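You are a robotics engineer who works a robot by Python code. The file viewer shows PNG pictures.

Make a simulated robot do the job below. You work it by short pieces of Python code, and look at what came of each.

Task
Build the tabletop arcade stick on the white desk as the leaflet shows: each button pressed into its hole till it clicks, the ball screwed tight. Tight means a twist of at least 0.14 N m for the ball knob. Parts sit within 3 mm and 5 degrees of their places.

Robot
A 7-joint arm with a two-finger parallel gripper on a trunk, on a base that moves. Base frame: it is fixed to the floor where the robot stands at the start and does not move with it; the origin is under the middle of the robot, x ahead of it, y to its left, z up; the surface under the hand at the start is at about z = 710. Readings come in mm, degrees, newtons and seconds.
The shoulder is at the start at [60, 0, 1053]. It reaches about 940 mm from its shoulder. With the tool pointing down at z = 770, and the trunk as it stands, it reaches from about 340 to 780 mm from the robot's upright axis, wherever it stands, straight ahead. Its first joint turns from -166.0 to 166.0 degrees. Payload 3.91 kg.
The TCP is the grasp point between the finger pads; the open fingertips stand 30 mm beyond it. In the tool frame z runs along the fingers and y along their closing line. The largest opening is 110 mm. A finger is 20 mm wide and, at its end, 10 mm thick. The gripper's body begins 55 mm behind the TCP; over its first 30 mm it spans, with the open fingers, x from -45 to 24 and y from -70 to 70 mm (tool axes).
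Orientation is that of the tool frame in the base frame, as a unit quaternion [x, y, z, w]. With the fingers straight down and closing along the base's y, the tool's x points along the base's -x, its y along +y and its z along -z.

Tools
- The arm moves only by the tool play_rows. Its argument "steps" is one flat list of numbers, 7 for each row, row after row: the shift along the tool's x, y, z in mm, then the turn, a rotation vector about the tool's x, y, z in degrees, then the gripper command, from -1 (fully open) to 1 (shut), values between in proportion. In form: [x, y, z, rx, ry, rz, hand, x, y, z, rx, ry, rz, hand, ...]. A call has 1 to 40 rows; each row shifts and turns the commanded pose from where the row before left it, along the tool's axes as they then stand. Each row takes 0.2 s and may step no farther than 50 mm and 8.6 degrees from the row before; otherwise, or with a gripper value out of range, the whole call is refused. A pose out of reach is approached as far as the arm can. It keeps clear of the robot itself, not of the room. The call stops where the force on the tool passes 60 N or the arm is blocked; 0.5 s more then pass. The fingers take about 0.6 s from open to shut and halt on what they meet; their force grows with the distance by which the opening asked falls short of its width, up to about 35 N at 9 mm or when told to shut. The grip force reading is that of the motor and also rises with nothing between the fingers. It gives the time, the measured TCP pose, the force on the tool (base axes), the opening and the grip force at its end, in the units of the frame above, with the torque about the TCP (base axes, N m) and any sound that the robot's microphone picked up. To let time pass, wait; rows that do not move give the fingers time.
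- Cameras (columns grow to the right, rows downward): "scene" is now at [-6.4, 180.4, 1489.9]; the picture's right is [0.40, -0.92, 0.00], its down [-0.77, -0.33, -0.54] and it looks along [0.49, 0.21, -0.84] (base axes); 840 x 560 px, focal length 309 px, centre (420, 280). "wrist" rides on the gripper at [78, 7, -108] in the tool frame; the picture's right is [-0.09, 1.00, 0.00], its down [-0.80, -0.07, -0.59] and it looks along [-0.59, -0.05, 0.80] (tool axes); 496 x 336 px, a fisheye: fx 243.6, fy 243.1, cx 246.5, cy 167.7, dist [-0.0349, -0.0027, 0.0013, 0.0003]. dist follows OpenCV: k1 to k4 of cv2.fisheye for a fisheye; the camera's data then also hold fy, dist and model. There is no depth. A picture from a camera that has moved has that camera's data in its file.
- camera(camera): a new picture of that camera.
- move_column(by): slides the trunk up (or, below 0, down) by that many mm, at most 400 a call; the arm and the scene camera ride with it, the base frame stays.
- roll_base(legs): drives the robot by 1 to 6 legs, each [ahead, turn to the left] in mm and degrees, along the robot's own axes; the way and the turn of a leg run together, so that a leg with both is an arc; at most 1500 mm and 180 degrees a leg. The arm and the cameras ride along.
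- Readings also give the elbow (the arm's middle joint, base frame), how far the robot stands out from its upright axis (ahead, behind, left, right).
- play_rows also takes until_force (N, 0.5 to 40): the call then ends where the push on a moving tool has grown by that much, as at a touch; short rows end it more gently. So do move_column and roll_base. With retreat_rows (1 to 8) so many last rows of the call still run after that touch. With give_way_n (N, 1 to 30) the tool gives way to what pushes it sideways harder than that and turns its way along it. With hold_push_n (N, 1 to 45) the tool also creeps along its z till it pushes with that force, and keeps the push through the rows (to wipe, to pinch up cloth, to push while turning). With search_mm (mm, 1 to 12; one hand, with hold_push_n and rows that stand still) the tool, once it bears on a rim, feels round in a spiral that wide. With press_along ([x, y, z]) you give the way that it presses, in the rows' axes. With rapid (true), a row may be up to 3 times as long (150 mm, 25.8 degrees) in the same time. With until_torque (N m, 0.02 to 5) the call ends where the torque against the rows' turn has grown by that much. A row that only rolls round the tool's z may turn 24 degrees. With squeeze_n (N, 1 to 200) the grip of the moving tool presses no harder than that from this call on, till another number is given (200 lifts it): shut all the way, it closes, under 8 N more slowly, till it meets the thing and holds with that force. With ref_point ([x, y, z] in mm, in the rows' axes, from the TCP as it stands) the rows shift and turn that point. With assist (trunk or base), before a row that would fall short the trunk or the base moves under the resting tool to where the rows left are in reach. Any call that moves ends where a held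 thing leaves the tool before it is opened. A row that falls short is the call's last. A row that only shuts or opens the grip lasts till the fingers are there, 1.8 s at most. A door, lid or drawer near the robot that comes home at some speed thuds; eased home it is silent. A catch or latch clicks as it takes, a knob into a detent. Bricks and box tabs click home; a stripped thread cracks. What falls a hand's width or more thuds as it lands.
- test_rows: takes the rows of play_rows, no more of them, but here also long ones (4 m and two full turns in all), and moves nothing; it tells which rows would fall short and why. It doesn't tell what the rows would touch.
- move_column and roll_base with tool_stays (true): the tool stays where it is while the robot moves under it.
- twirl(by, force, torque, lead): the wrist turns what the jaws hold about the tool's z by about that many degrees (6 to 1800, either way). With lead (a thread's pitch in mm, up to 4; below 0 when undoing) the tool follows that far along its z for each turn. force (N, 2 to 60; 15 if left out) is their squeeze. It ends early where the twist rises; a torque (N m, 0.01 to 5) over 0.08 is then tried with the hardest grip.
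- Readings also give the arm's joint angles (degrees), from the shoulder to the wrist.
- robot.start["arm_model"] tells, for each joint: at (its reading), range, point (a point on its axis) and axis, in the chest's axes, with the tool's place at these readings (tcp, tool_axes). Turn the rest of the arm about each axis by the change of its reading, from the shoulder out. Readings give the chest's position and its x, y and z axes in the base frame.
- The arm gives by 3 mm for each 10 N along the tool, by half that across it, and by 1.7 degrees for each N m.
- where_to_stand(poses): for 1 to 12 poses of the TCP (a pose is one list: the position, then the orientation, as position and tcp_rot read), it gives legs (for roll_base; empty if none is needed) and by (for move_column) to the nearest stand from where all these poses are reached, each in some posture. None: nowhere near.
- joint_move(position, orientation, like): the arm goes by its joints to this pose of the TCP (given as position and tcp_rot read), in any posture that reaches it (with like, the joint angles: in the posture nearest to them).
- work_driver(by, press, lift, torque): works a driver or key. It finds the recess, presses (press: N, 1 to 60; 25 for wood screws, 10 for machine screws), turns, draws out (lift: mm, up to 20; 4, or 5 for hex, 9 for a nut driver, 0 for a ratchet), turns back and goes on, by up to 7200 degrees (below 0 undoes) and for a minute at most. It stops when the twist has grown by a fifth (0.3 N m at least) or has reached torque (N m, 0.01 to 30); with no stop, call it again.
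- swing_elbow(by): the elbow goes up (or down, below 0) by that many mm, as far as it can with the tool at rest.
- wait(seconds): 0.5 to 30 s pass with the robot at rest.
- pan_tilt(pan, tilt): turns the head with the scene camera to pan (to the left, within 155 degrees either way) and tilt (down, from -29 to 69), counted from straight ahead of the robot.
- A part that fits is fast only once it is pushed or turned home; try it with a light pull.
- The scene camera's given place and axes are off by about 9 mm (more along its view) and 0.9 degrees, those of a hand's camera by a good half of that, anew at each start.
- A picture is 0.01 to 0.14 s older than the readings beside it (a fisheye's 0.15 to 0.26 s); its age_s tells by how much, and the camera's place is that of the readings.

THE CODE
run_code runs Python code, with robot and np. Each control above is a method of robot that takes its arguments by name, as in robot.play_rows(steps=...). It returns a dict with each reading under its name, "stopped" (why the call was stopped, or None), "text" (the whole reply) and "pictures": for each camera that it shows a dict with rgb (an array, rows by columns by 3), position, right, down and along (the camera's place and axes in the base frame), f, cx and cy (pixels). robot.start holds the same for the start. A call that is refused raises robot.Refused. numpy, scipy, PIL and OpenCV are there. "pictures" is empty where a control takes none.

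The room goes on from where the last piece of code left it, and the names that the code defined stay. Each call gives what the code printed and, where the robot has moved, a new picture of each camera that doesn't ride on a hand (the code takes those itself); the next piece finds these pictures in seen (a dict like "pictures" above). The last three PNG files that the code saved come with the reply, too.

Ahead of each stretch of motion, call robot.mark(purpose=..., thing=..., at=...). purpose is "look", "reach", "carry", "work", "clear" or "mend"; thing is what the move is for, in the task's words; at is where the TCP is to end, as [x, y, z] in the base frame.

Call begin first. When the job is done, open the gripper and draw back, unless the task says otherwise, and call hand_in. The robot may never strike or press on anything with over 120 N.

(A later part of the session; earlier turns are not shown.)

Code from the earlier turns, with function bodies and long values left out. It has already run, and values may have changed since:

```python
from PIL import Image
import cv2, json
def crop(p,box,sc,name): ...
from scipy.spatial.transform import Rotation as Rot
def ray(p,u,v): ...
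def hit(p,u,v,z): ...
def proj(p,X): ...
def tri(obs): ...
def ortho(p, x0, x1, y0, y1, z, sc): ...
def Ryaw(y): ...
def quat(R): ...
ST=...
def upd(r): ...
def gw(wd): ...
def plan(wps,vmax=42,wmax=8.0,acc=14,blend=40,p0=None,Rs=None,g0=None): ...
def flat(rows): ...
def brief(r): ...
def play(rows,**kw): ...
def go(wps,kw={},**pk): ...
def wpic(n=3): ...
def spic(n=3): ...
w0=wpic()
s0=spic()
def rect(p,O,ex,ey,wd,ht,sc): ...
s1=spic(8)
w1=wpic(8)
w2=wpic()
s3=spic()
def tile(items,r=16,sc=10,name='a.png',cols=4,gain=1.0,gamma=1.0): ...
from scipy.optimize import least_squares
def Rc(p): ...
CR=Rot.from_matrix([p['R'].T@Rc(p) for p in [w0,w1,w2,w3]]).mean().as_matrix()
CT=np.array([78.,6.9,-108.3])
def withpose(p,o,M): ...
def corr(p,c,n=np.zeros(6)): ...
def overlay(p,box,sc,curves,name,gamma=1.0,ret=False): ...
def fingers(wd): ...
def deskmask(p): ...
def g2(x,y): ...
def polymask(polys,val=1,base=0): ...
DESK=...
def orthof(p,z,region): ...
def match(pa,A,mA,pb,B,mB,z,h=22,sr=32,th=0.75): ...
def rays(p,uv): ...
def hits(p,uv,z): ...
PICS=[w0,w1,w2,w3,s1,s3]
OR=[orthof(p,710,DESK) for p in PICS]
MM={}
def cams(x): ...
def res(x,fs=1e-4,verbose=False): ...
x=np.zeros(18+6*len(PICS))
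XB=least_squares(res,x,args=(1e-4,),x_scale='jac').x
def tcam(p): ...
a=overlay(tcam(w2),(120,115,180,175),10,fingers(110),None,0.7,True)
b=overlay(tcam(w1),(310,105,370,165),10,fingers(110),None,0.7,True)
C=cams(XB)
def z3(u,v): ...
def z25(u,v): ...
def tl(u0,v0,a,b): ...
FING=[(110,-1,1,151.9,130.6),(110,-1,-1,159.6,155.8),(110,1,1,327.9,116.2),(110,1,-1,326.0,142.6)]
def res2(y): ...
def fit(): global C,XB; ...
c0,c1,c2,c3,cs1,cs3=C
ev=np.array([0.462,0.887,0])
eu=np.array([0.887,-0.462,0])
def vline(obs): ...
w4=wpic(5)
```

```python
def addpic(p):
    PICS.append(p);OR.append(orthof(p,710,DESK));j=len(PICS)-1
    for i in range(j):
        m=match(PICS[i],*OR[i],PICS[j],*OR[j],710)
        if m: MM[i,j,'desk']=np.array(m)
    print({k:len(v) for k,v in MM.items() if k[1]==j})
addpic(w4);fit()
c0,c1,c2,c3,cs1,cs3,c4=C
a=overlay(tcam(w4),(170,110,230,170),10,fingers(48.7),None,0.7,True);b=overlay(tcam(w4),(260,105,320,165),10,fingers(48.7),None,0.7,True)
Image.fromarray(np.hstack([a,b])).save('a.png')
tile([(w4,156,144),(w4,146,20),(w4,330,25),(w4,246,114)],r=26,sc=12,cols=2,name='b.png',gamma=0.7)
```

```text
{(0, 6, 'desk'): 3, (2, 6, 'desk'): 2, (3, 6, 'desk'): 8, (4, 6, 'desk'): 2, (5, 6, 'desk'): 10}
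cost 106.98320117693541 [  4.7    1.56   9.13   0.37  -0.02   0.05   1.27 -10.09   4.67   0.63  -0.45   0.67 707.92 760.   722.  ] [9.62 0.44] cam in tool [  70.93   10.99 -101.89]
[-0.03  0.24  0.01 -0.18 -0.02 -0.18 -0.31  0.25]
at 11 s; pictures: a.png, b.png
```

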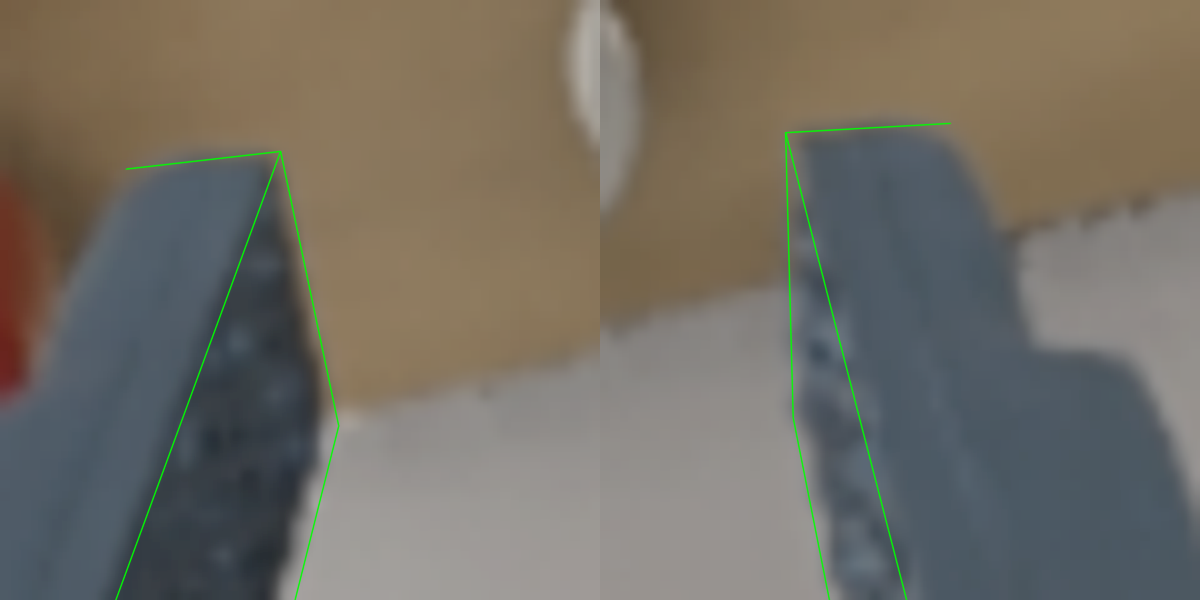

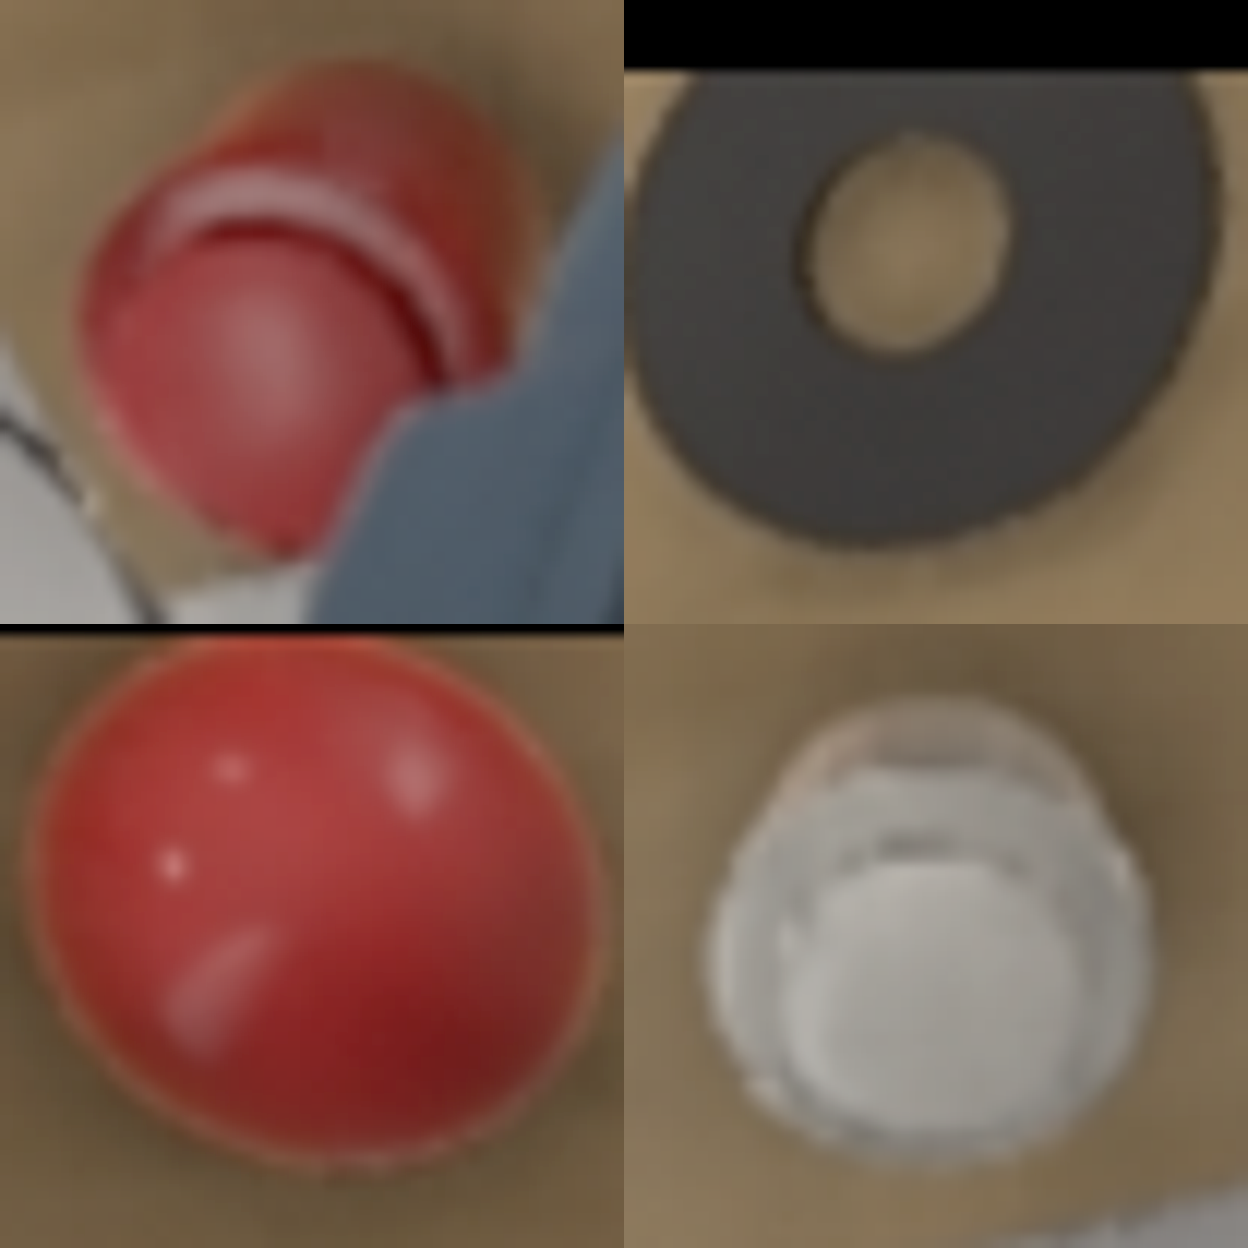

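```python
def T(u0,v0,r,sc):
    return lambda pts: np.array([(u0-r+(a%(2*r*sc)+.5)/sc-.5,v0-r+(b%(2*r*sc)+.5)/sc-.5) for a,b in pts])
def circ(c,r,z,n=48):
    t=np.linspace(0,2*np.pi,n+1);return np.c_[c[0]+r*np.cos(t),c[1]+r*np.sin(t),np.full(n+1,z)]
def fitc(P,r=None):
    P=P[:,:2];c=P.mean(0)
    if r is None:
        o=least_squares(lambda q:np.linalg.norm(P-q[:2],axis=1)-q[2],[*c,10],loss='soft_l1',f_scale=0.3);return o.x,round(float(o.fun.std()),2)
    o=least_squares(lambda q:np.linalg.norm(P-q[:2],axis=1)-r,c,loss='soft_l1',f_scale=0.3);return o.x,round(float(o.fun.std()),2)
tr=T(156,144,26,12);tw=T(246,114,26,12);tws=T(146,20,26,12);tb=T(330,25,26,12)
print('washer',tri([(c2,*z3(1210,262)),(c3,*z3(702,267)),(c4,*tws([(910,243)])[0])]))
print('corner',tri([(c2,*z3(1210,465)),(c3,*z3(652,499)),(c4,*tr([(157,601)])[0])]))
print('ball',tri([(c2,*z3(1372,218)),(c3,*z3(968,312)),(c4,*tb([(318,893)])[0])]))
print('white top',tri([(c2,*tl(442,114,833,512)),(c3,*tl(281,143,1122,520)),(c4,*tw([(933,997)])[0])]))
red=dict(base=tr([(290,78),(355,60),(430,78),(490,130),(528,200),(535,260)]),fl=tr([(85,365),(78,320),(95,250),(135,197)]),ft=tr([(190,180),(260,162),(340,182),(410,235),(462,310)]),pt=tr([(180,252),(240,238),(310,255),(375,302),(420,365),(110,420),(160,485),(225,533)]),pb=tr([(240,216),(310,232),(380,277),(430,335)]))
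wh=dict(base=tw([(800,765),(850,718),(930,695),(1010,716),(1075,770)]),fl=tw([(735,865),(705,960),(730,1055),(1120,855),(1152,955),(1130,1055)]),ft=tw([(870,768),(930,765),(990,772),(830,1145),(930,1168),(1020,1152)]),pt=tw([(930,862),(840,890),(785,1000),(830,1095),(930,1132),(1030,1100),(1082,990),(1030,890)]))
for nm,d in [('red',red),('white',wh)]:
    for k,pts in d.items():
        print(nm,k,[(z,fitc(hits(c4,pts,z))) for z in ([716,718] if k=='base' else [738,742,746])])
```

```text
washer (array([367.47, 590.53, 717.98]), [array([-0., -0.]), array([0.1, 0.1]), array([-0.1, -0. ])])
corner (array([476.35, 697.04, 716.67]), [array([-0.2, -0.3]), array([0.3, 0.3]), array([-0.5,  0.1])])
ball (array([259.63, 677.68, 734.52]), [array([-0. , -0.2]), array([0.4, 0.3]), array([-1.1, -0.2])])
white top (array([351.73, 706.19, 743.65]), [array([-0.1, -0. ]), array([0.3, 0. ]), array([-0.5,  0.1])])
red base [(716, (array([432.08, 683.47,  13.4 ]), 0.21)), (718, (array([430.78, 683.08,  13.26]), 0.21))]
red fl [(738, (array([431.81, 683.52,  16.61]), 0.05)), (742, (array([428.89, 682.64,  16.22]), 0.05)), (746, (array([425.96, 681.77,  15.82]), 0.05))]
red ft [(738, (array([430.28, 682.06,  13.98]), 0.17)), (742, (array([427.4 , 681.22,  13.65]), 0.16)), (746, (array([424.51, 680.37,  13.32]), 0.16))]
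red pt [(738, (array([435.54, 684.46,  13.11]), 0.17)), (742, (array([432.53, 683.56,  12.8 ]), 0.17)), (746, (array([429.52, 682.66,  12.49]), 0.17))]
red pb [(738, (array([436.19, 684.5 ,  15.53]), 0.05)), (742, (array([433.16, 683.6 ,  15.16]), 0.04)), (746, (array([430.13, 682.7 ,  14.79]), 0.04))]
white base [(716, (array([351.82, 706.91,  11.18]), 0.1)), (718, (array([351.36, 706.28,  11.06]), 0.09))]
white fl [(738, (array([351.94, 706.67,  14.12]), 0.06)), (742, (array([350.9 , 705.25,  13.79]), 0.06)), (746, (array([349.86, 703.82,  13.46]), 0.06))]
white ft [(738, (array([351.99, 706.83,  14.11]), 0.1)), (742, (array([350.95, 705.4 ,  13.78]), 0.1)), (746, (array([349.91, 703.97,  13.44]), 0.09))]
white pt [(738, (array([352.93, 708.52,   9.51]), 0.08)), (742, (array([351.86, 707.05,   9.28]), 0.08)), (746, (array([350.8 , 705.58,   9.06]), 0.07))]
at 11 s; pictures: none, as the robot has not moved
```

```python
def btn(c,z0,big=True):
    rb,rf,rp=(14.75,16.5,12.6) if big else (11.75,13.75,9.3)
    return [circ(c,rb-1.3,z0),circ(c,rf,z0+20),circ(c,rf,z0+23),circ(c,rp,z0+23),circ(c,rp,z0+26.5)]
def ov(p,X,curves,r=26,sc=12,gamma=0.7):
    u,v=np.round(proj(p,X)).astype(int);return overlay(p,(u-r,v-r,u+r,v+r),sc,curves,None,gamma,True)
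a=ov(c4,[431.9,683.5,730],btn([431.9,683.5],716.3));b=ov(c4,[351.8,706.6,730],btn([351.8,706.6],716.3,False))
def enh(im,ch):
    g=cv2.createCLAHE(6,(3,3)).apply(np.ascontiguousarray(im[...,ch]));return np.dstack([g]*3)
c=enh(ov(c4,[431.9,683.5,730],[]),1);d=enh(ov(c4,[351.8,706.6,730],[]),2)
Image.fromarray(np.vstack([np.hstack([a,b]),np.hstack([c,d])])).save('a.png')
```

```text
at 11 s; pictures: a.png
```

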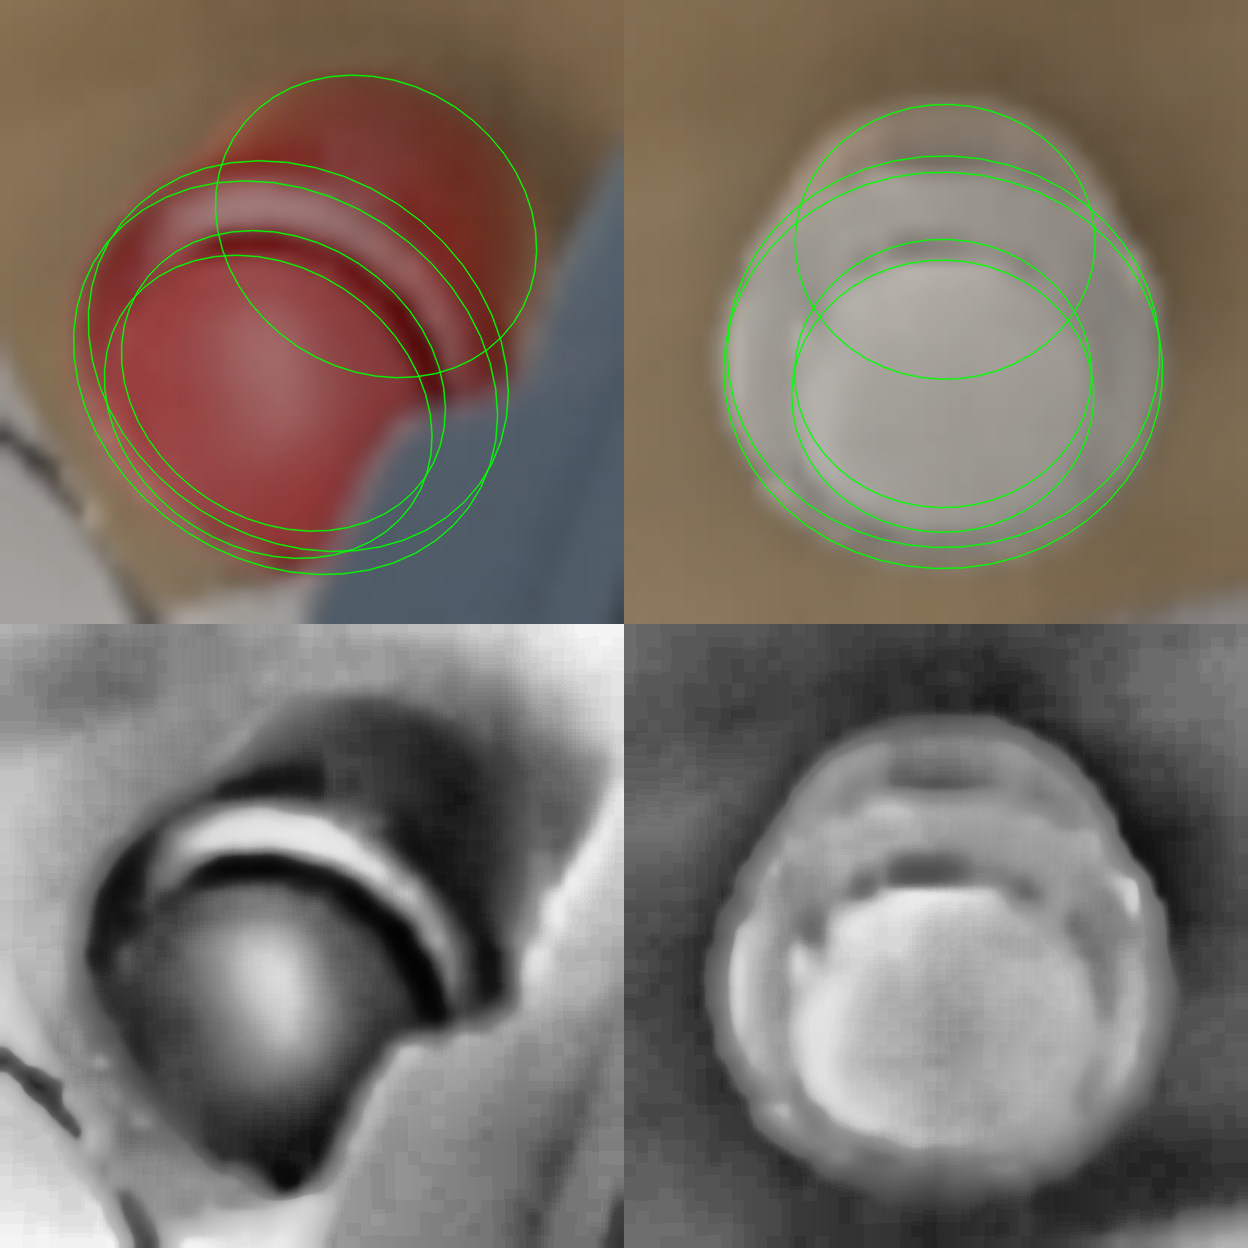

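```python
def camtool(): 
    return CT+CR@XB[:3], CR@Rot.from_rotvec(np.radians(XB[3:6])).as_matrix()
def tcp_of(c):
    t,M=camtool();R=Rc(c)@M.T;return c['position']-R@t,R
def look(n=4):
    """wrist picture, with the camera's pose from the mean of both readings"""
    p=wpic(n);c=corr(p,XB[:6]);pos,R=tcp_of(c)
    print('cam-derived tcp',pos,'read',ST['pos'])
    ST['pos']=(pos+ST['pos'])/2;ST['R']=Rot.from_matrix([R,ST['R']]).mean().as_matrix()
    t,M=camtool();c=withpose(p,ST['pos']+ST['R']@t,ST['R']@M);c['tcp']=ST['pos'].copy();c['R']=ST['R'].copy();c['raw']=p
    return c
print(tcp_of(c4)[0],tcp_of(corr(w4,XB[:6]))[0],ST['pos'])
ST['pos']=tcp_of(c4)[0]
r=go([([351.8,706.6,785],Ryaw(60),gw(40)),([351.8,706.6,766.0],None,None)],acc=6,blend=10)
c5=look()
tile([(c5,240,135)],r=50,sc=10,cols=1,name='a.png',gamma=0.7)
Image.fromarray(ov(c5,[351.8,706.6,735],btn([351.8,706.6],716.3,False),r=50,sc=10)).save('b.png')
```

```text
[352.75 701.89 805.25] [352.16 702.33 805.01] [353.3 702.  804.8]
t 12.9 pos [353.6, 710.2, 770.8] yaw 59.9 z [0.002, 0.013, -1.0] F [2.1, 1.4, 10.5] T [0.07, 0.26, -0.05] w 41.1 gf 0.0 stopped None q [-37.9, 69.3, 6.7, 57.4, -7.7, 53.1, 17.4]
    {"joints allow a turn about the tool's z of": [180.0, -210.0]}
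cam-derived tcp [352.85 710.93 771.91] read [353.6 710.2 770.8]
at 13 s; pictures: scene, a.png, b.png
```

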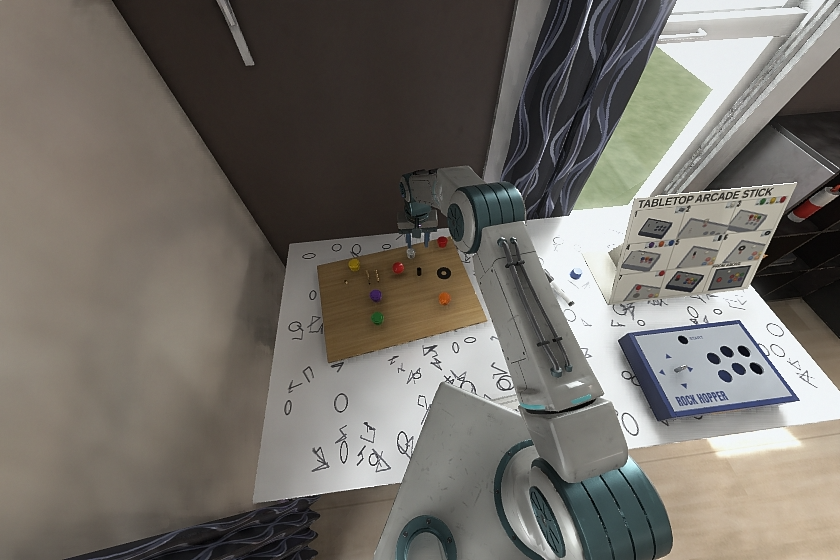

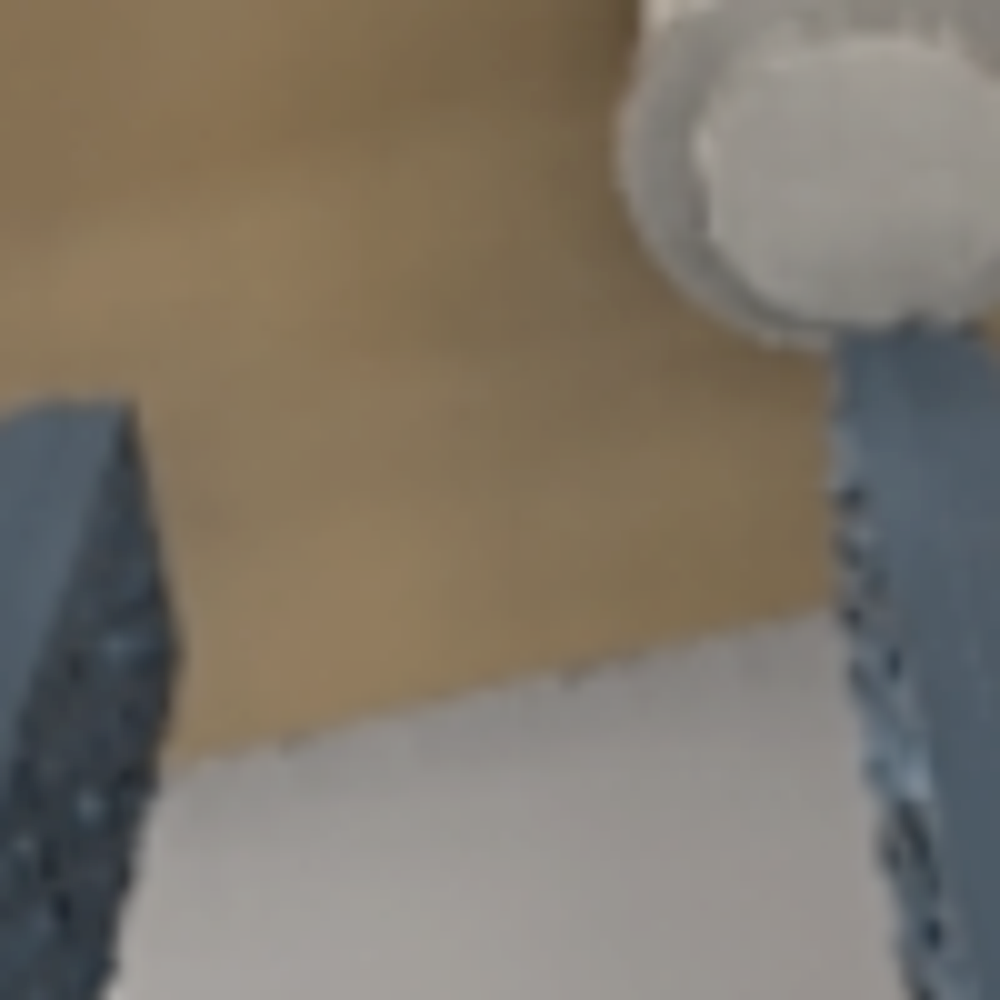

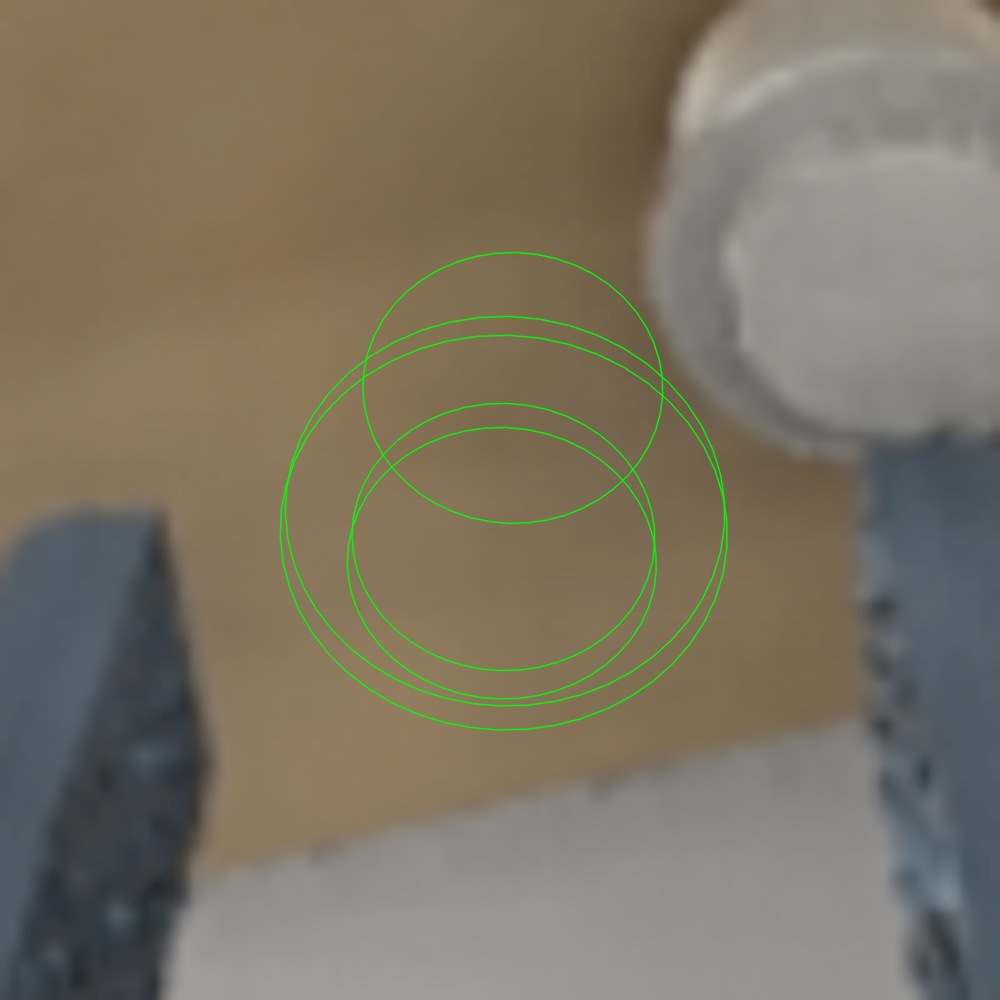

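```python
tile([(c5,280,98)],r=40,sc=12,cols=1,name='a.png',gamma=0.7)
crop(c5,(0,0,496,230),3,'b.png')
s5=spic();tile([(s3,400,280),(s5,400,280)],r=70,sc=5,cols=2,name='c.png')
```

```text
at 13 s; pictures: a.png, b.png, c.png
```

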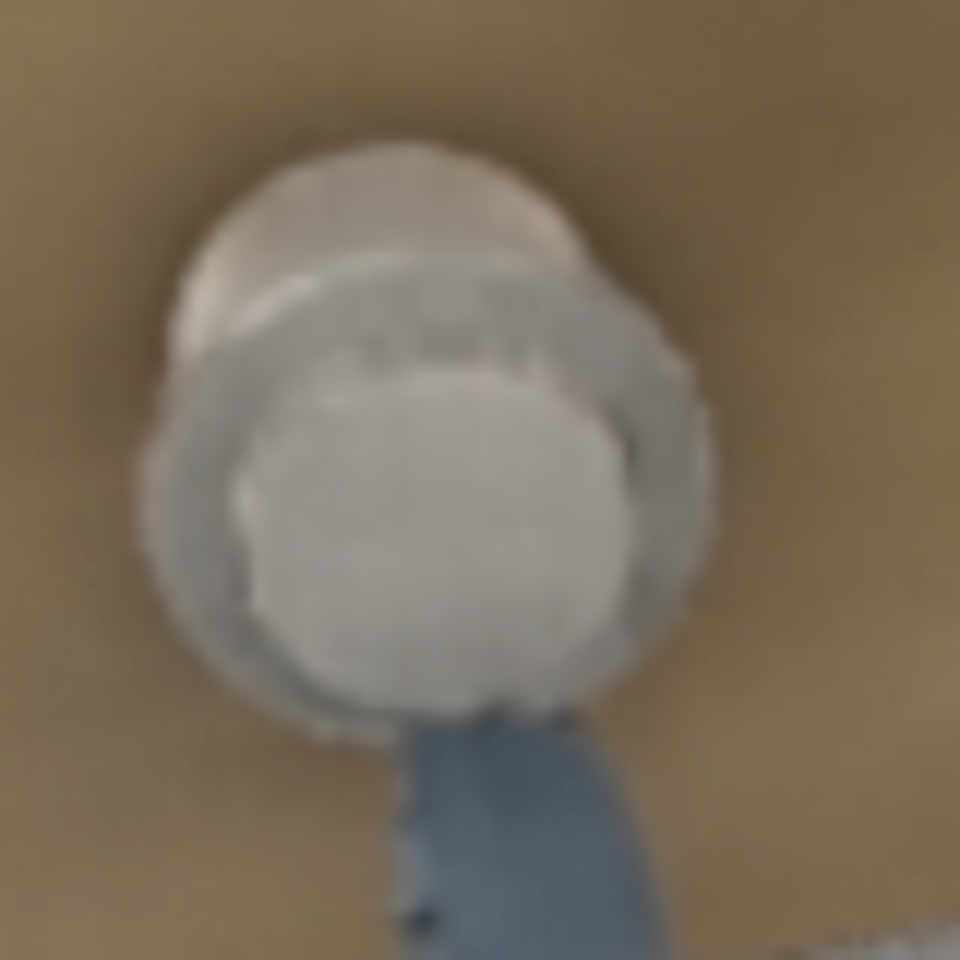

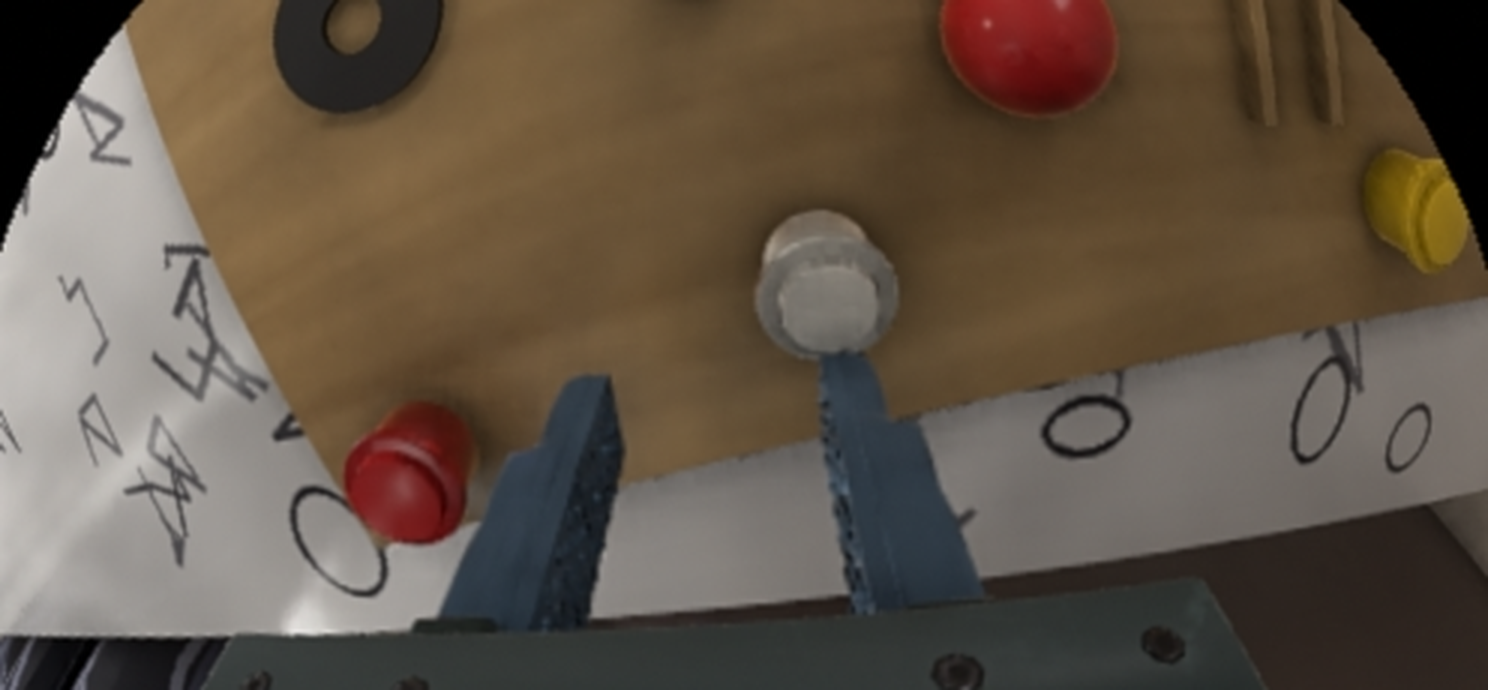

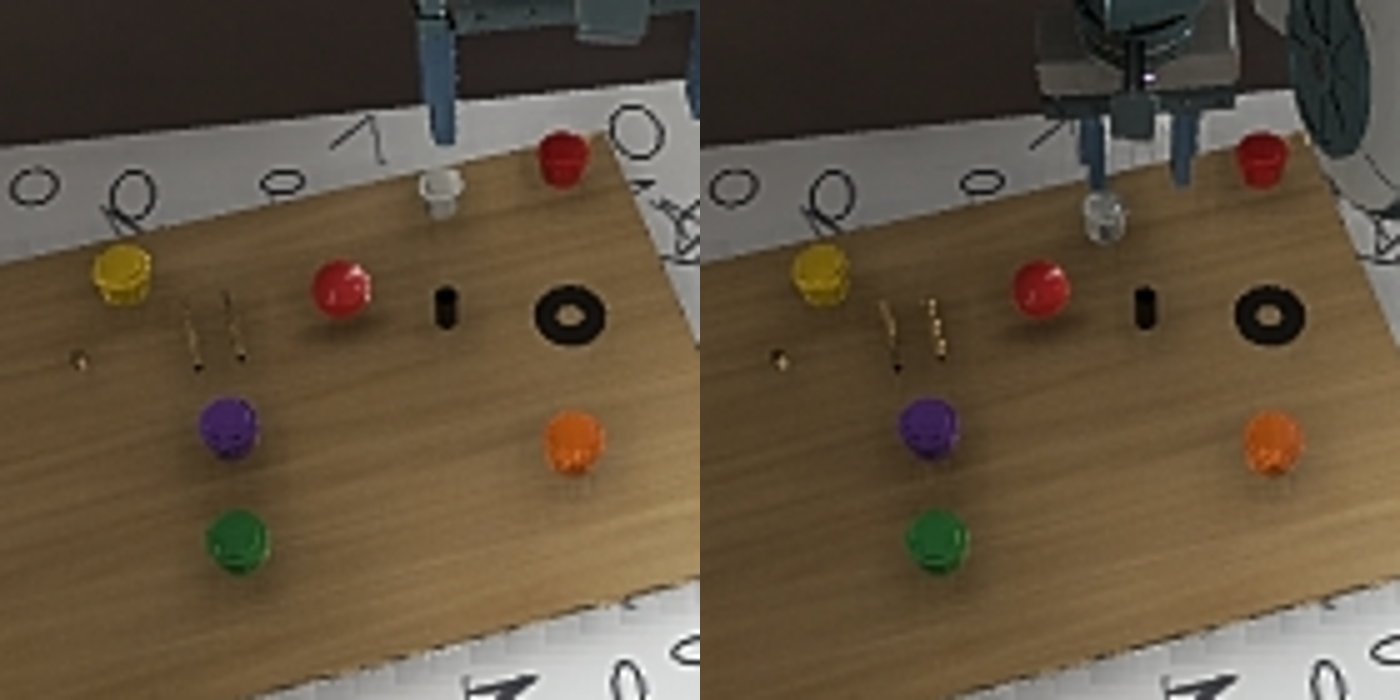

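```python
t5=T(280,98,40,12)
b=fitc(hits(c5,t5([(172,340),(215,230),(300,165),(400,142),(500,170),(575,245)]),718));f=fitc(hits(c5,t5([(140,500),(175,620),(300,725),(715,470),(680,610),(650,325)]),738));print(b,f)
tgt=b[0][:2]
robot.mark(purpose='mend',thing='white start button',at=[*map(float,tgt),790])
p=ST['pos'].copy()
# rows run from the commanded pose, which lies below the pressed one
cmd=np.array([351.8,706.6,766.0])
rows=plan([(cmd+[0,0,22],Ryaw(60),gw(46)),([*tgt,790],None,None)],p0=cmd,Rs=Ryaw(60),acc=3,vmax=15,blend=7)
r=play(rows);print('target',tgt,790,'if from measured',p+np.r_[tgt,790]-cmd)
c6=look()
Image.fromarray(ov(c6,[*tgt,735],btn(tgt,716.3,False),r=40,sc=12)).save('b.png');print(np.round(proj(c6,[*tgt,735])))
```

```text
(array([321.59, 703.49,  11.92]), 0.09) (array([322.4 , 704.69,  14.12]), 0.13)
t 15.2 pos [323.1, 705.2, 789.7] yaw 59.9 z [0.003, -0.001, -1.0] F [-1.1, -0.2, 0.2] T [-0.01, -0.02, -0.03] w 47.1 gf 0.1 stopped None q [-40.3, 65.3, 6.4, 62.4, -7.6, 52.6, 20.1]
    {"joints allow a turn about the tool's z of": [180.0, -210.0]}
target [321.59 703.49] 790 if from measured [323.01 707.45 795.35]
cam-derived tcp [323.48 705.2  791.21] read [323.1 705.2 789.7]
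[241. 115.]
at 15 s; pictures: scene, b.png
```

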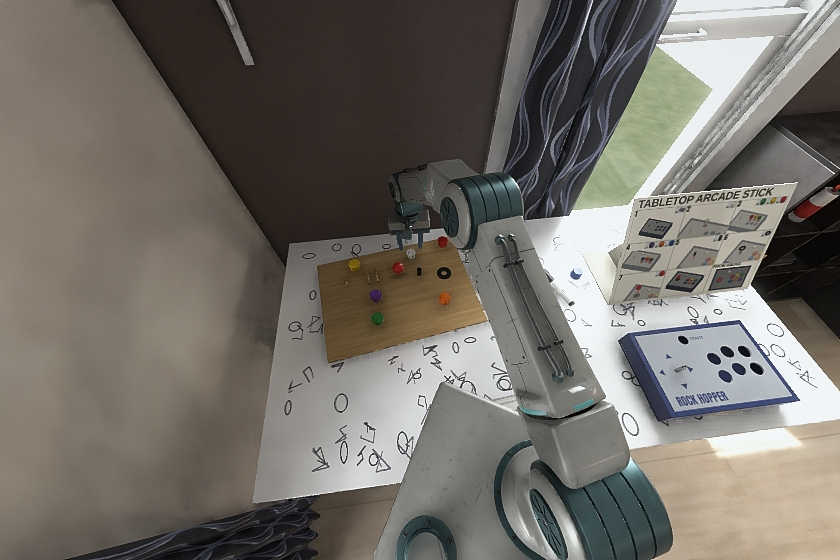

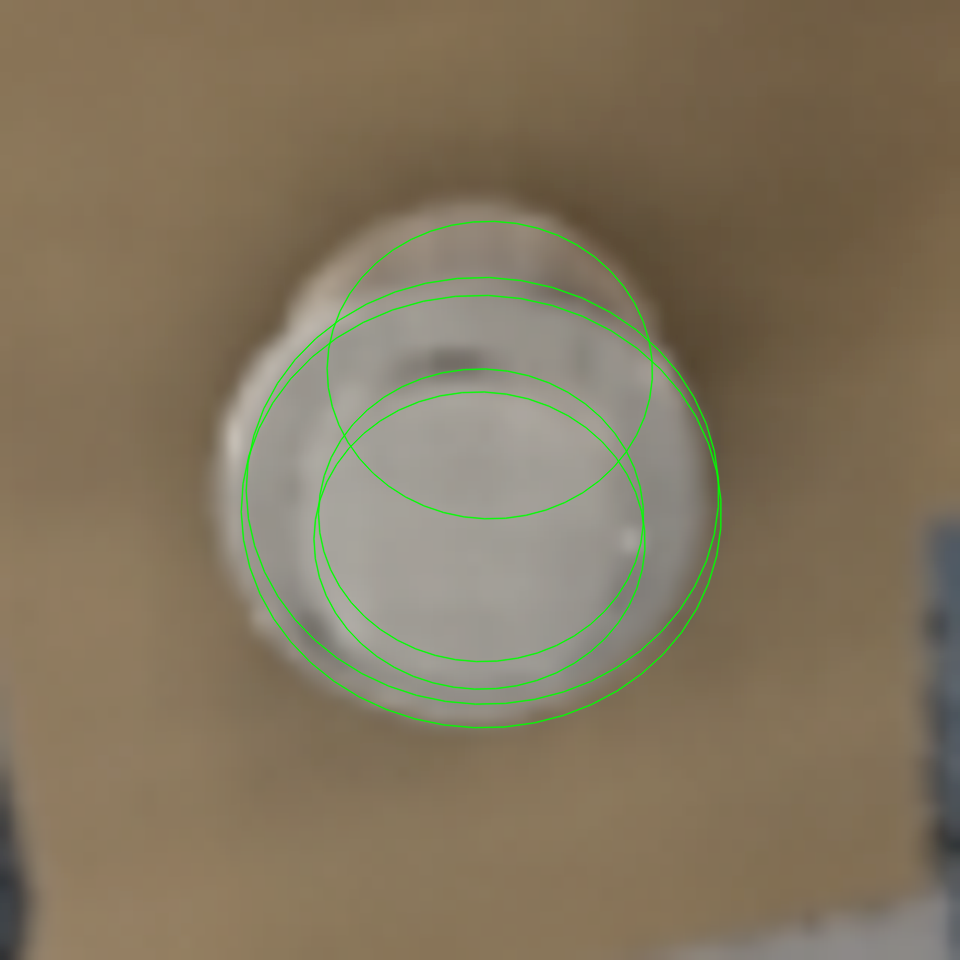

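```python
CM={'p':np.r_[tgt,790.]+[0.8,0.8,0.2],'R':Ryaw(60)}
LOG=[]
def integ(p,R,rows):
    for w_ in rows:
        p=p+R@np.array(w_[:3]);R=R@Rot.from_rotvec(np.radians(w_[3:6])).as_matrix()
    return p,R
def run(rows,**kw):
    rows=np.asarray(rows,float)
    r=play(rows,**kw)
    if r['stopped'] or 'hold_push_n' in kw or 'give_way_n' in kw:
        F=np.array(r['ft_force']);CM['p']=ST['pos']-F*[.15,.15,.3];CM['R']=integ(CM['p'],CM['R'],rows)[1] if not r['stopped'] else (CM['R'] if np.abs(rows[:,3:6]).sum()<1 else ST['R'])
        print(r['text'].split('time_s')[0].strip())
    else: CM['p'],CM['R']=integ(CM['p'],CM['R'],rows)
    LOG.append((CM['p'].copy(),CM['R'].copy(),ST['pos'].copy(),ST['R'].copy(),r['joint angles'],r['ft_force']))
    print('    read-cmd',ST['pos']-CM['p'],'rot',np.degrees(Rot.from_matrix(ST['R']@CM['R'].T).as_rotvec()))
    return r
def mv(wps,kw={},tail=0,**pk):
    rows=plan(wps,p0=CM['p'],Rs=CM['R'],**pk)
    if tail: rows=np.vstack([rows]+[[0,0,0,0,0,0,rows[-1,6]]]*tail)
    for i in range(0,len(rows),40):
        if len(rows)>8:
            t=robot.test_rows(steps=flat(rows[i:i+40]))['text']
            if 'every row is in reach' not in t: raise RuntimeError(t)
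        r=run(rows[i:i+40],**kw)
        if r['stopped']: break
    return r
def grip(g,n=1,**kw): return run([[0,0,0,0,0,0,g]]*n,**kw)
wc=np.array([322.1,702.6])
robot.mark(purpose='reach',thing='white start button',at=[322.1,702.6,767])
r=mv([([*wc,767],Ryaw(60),gw(42))],kw=dict(until_force=4),acc=4,vmax=5)
c7=look()
Image.fromarray(ov(c7,[*wc,735],btn(wc,716.3,False),r=50,sc=10)).save('b.png')
```

```text
t 17.0 pos [323.1, 704.6, 767.7] yaw 59.9 z [0.003, -0.001, -1.0] F [-0.5, 0.4, 0.5] T [0.0, 0.0, 0.01] w 44.1 gf 0.1 stopped None q [-40.4, 67.5, 6.3, 62.0, -7.7, 50.9, 20.2]
    {"joints allow a turn about the tool's z of": [180.0, -210.0]}
    read-cmd [1.  2.  0.7] rot [-0.04 -0.16 -0.1 ]
cam-derived tcp [321.15 703.53 767.16] read [323.1 704.6 767.7]
at 17 s; pictures: scene, b.png
```

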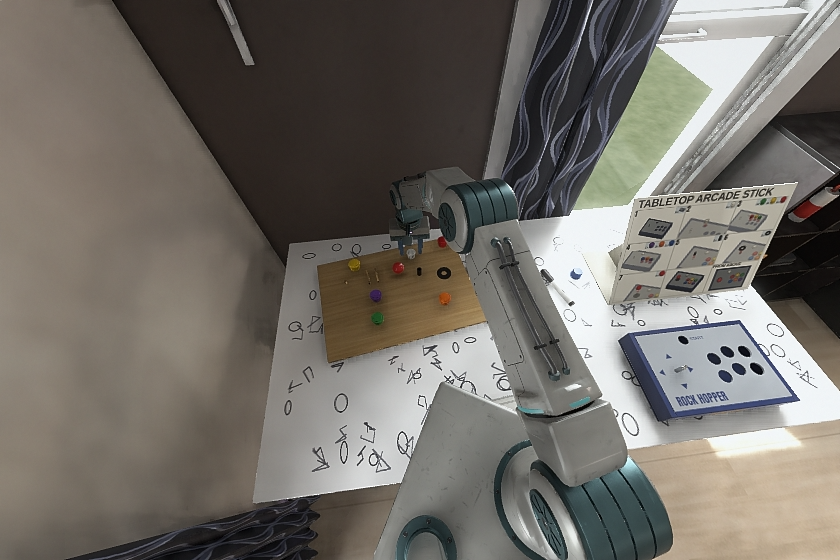

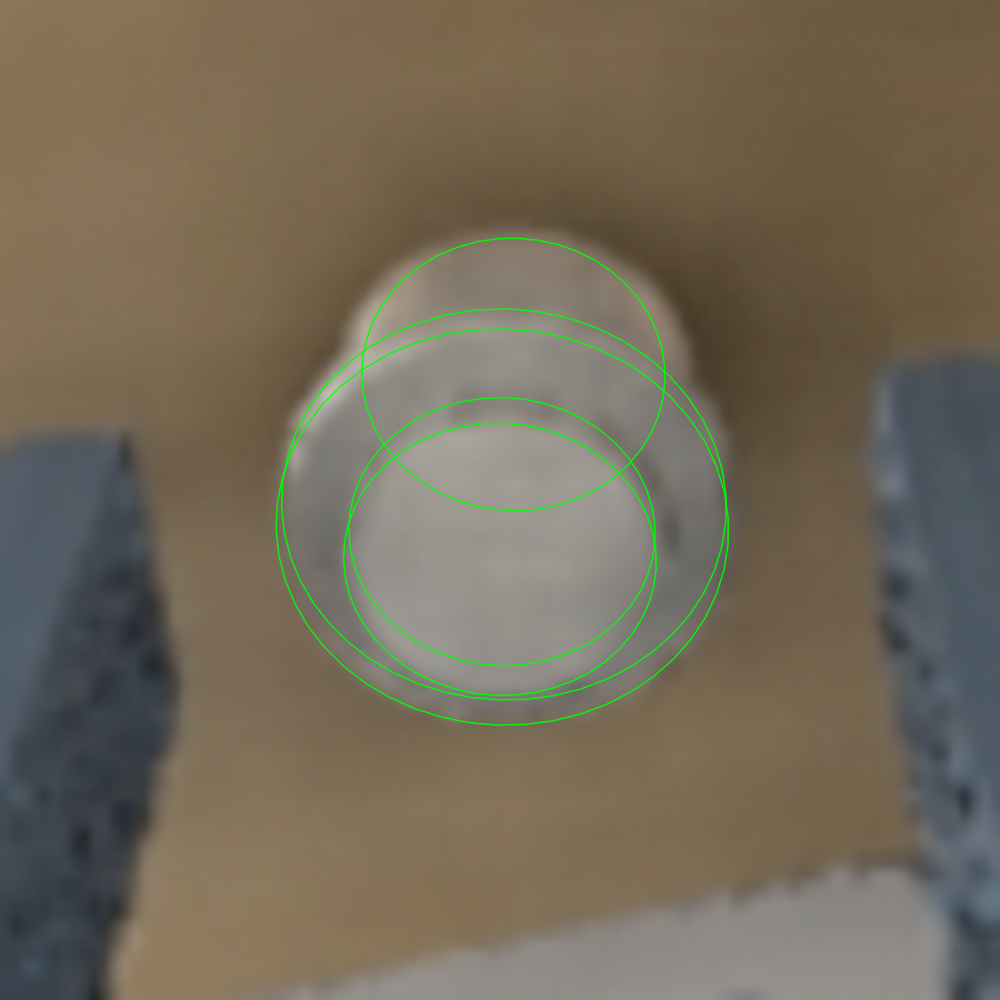

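```python
r=grip(1.0)
c8=look()
TC=lambda c: withpose(c,*camtool())
def held(big,dx=0,dy=0,zb=50.5):
    rb,rf,rp=(14.75,16.5,12.6) if big else (11.75,13.75,9.3)
    c=[dx,dy];return [circ(c,rb-1.0,zb),circ(c,rf,zb-20),circ(c,rf,zb-23),circ(c,rp,zb-26.5)]
Image.fromarray(ov(TC(c8),[0,0,30],held(False),r=45,sc=10)).save('b.png')
print('start',tri([(c2,*z3(201,435)),(c1,*z25(503,350))]))
print('b1',tri([(c2,*z3(97,381)),(c1,*z25(488,204))]))
```

```text
t 17.5 pos [323.1, 705.0, 767.9] yaw 59.9 z [0.003, -0.001, -1.0] F [1.3, 0.6, 0.5] T [-0.01, -0.02, -0.02] w 25.9 gf 35.5 stopped None q [-40.4, 67.6, 6.3, 61.8, -7.7, 51.0, 20.2]
    {'mean force': [-0.29, -0.2, 0.33], "joints allow a turn about the tool's z of": [180.0, -210.0]}
    read-cmd [1.  2.4 0.9] rot [-0.04 -0.16 -0.1 ]
cam-derived tcp [321.17 703.92 767.36] read [323.1 705.  767.9]
start (array([710.78,  67.83, 761.86]), [array([-0. , -0.3]), array([-0.2,  0.2])])
b1 (array([705.52, -37.07, 762.27]), [array([-0. , -0.2]), array([-0.2,  0.2])])
at 18 s; pictures: scene, b.png
```

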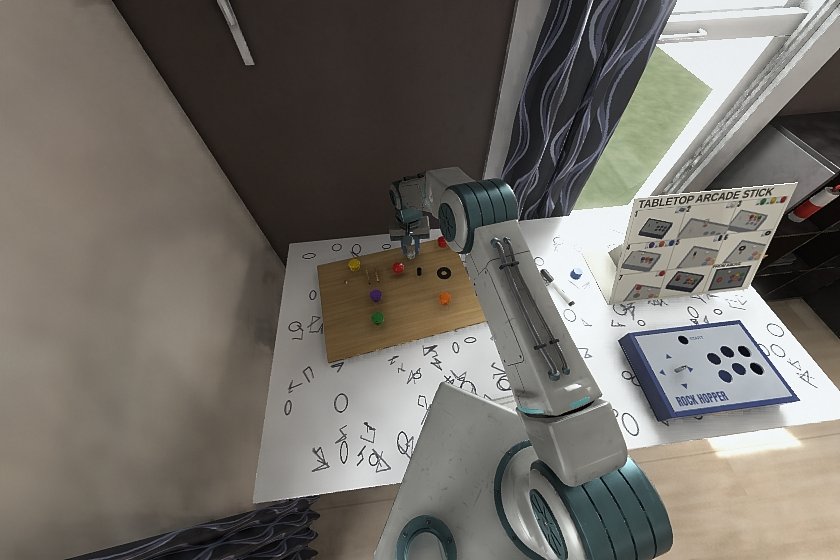

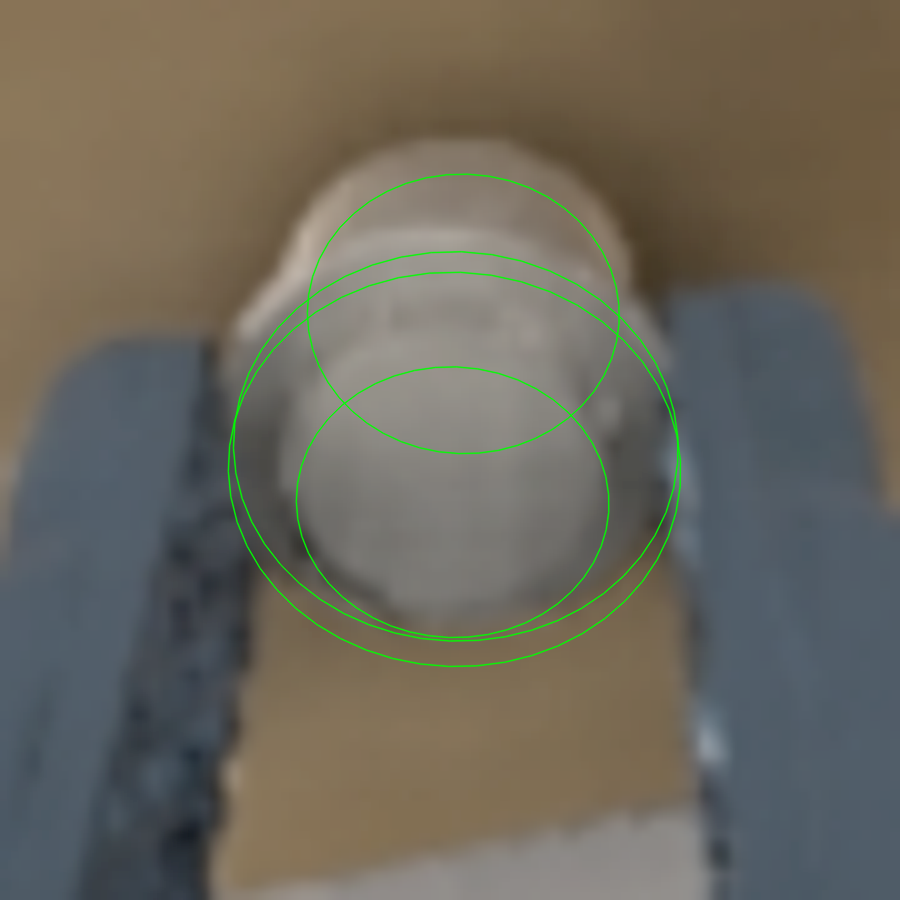

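```python
CM['p']=CM['p']+[0,0.9,0.3]
H=np.array([710.8,67.8]);Rh=Ryaw(50)
t=H-(Rh@[2.0,0,0])[:2]
robot.mark(purpose='carry',thing='white start button',at=[*map(float,t),791])
p=CM['p'].copy()
r=mv([(p+[0,0,70],None,1),([*t,885],Rh,None),([*t,836],None,None)],blend=[50,40],acc=10)
c9=look()
crop(c9,(0,0,496,230),3,'a.png')
Image.fromarray(np.hstack([ov(TC(c9),[0,0,40],held(False,2.0),r=45,sc=8),ov(c9,[*H,761],[circ(H,12,761)],r=45,sc=8)])).save('b.png')
```

```text
t 22.9 pos [711.2, 69.7, 832.4] yaw 49.8 z [0.005, 0.004, -1.0] F [0.0, 0.3, 0.2] T [0.0, -0.02, -0.02] w 25.9 gf 35.2 stopped None q [36.2, 46.6, 6.0, 95.1, -6.6, 38.5, -44.3]
    {"joints allow a turn about the tool's z of": [270.0, -170.0]}
    read-cmd [-0.89  0.37 -3.6 ] rot [ 0.25 -0.26 -0.2 ]
cam-derived tcp [711.74  69.27 833.3 ] read [711.2  69.7 832.4]
at 23 s; pictures: scene, a.png, b.png
```

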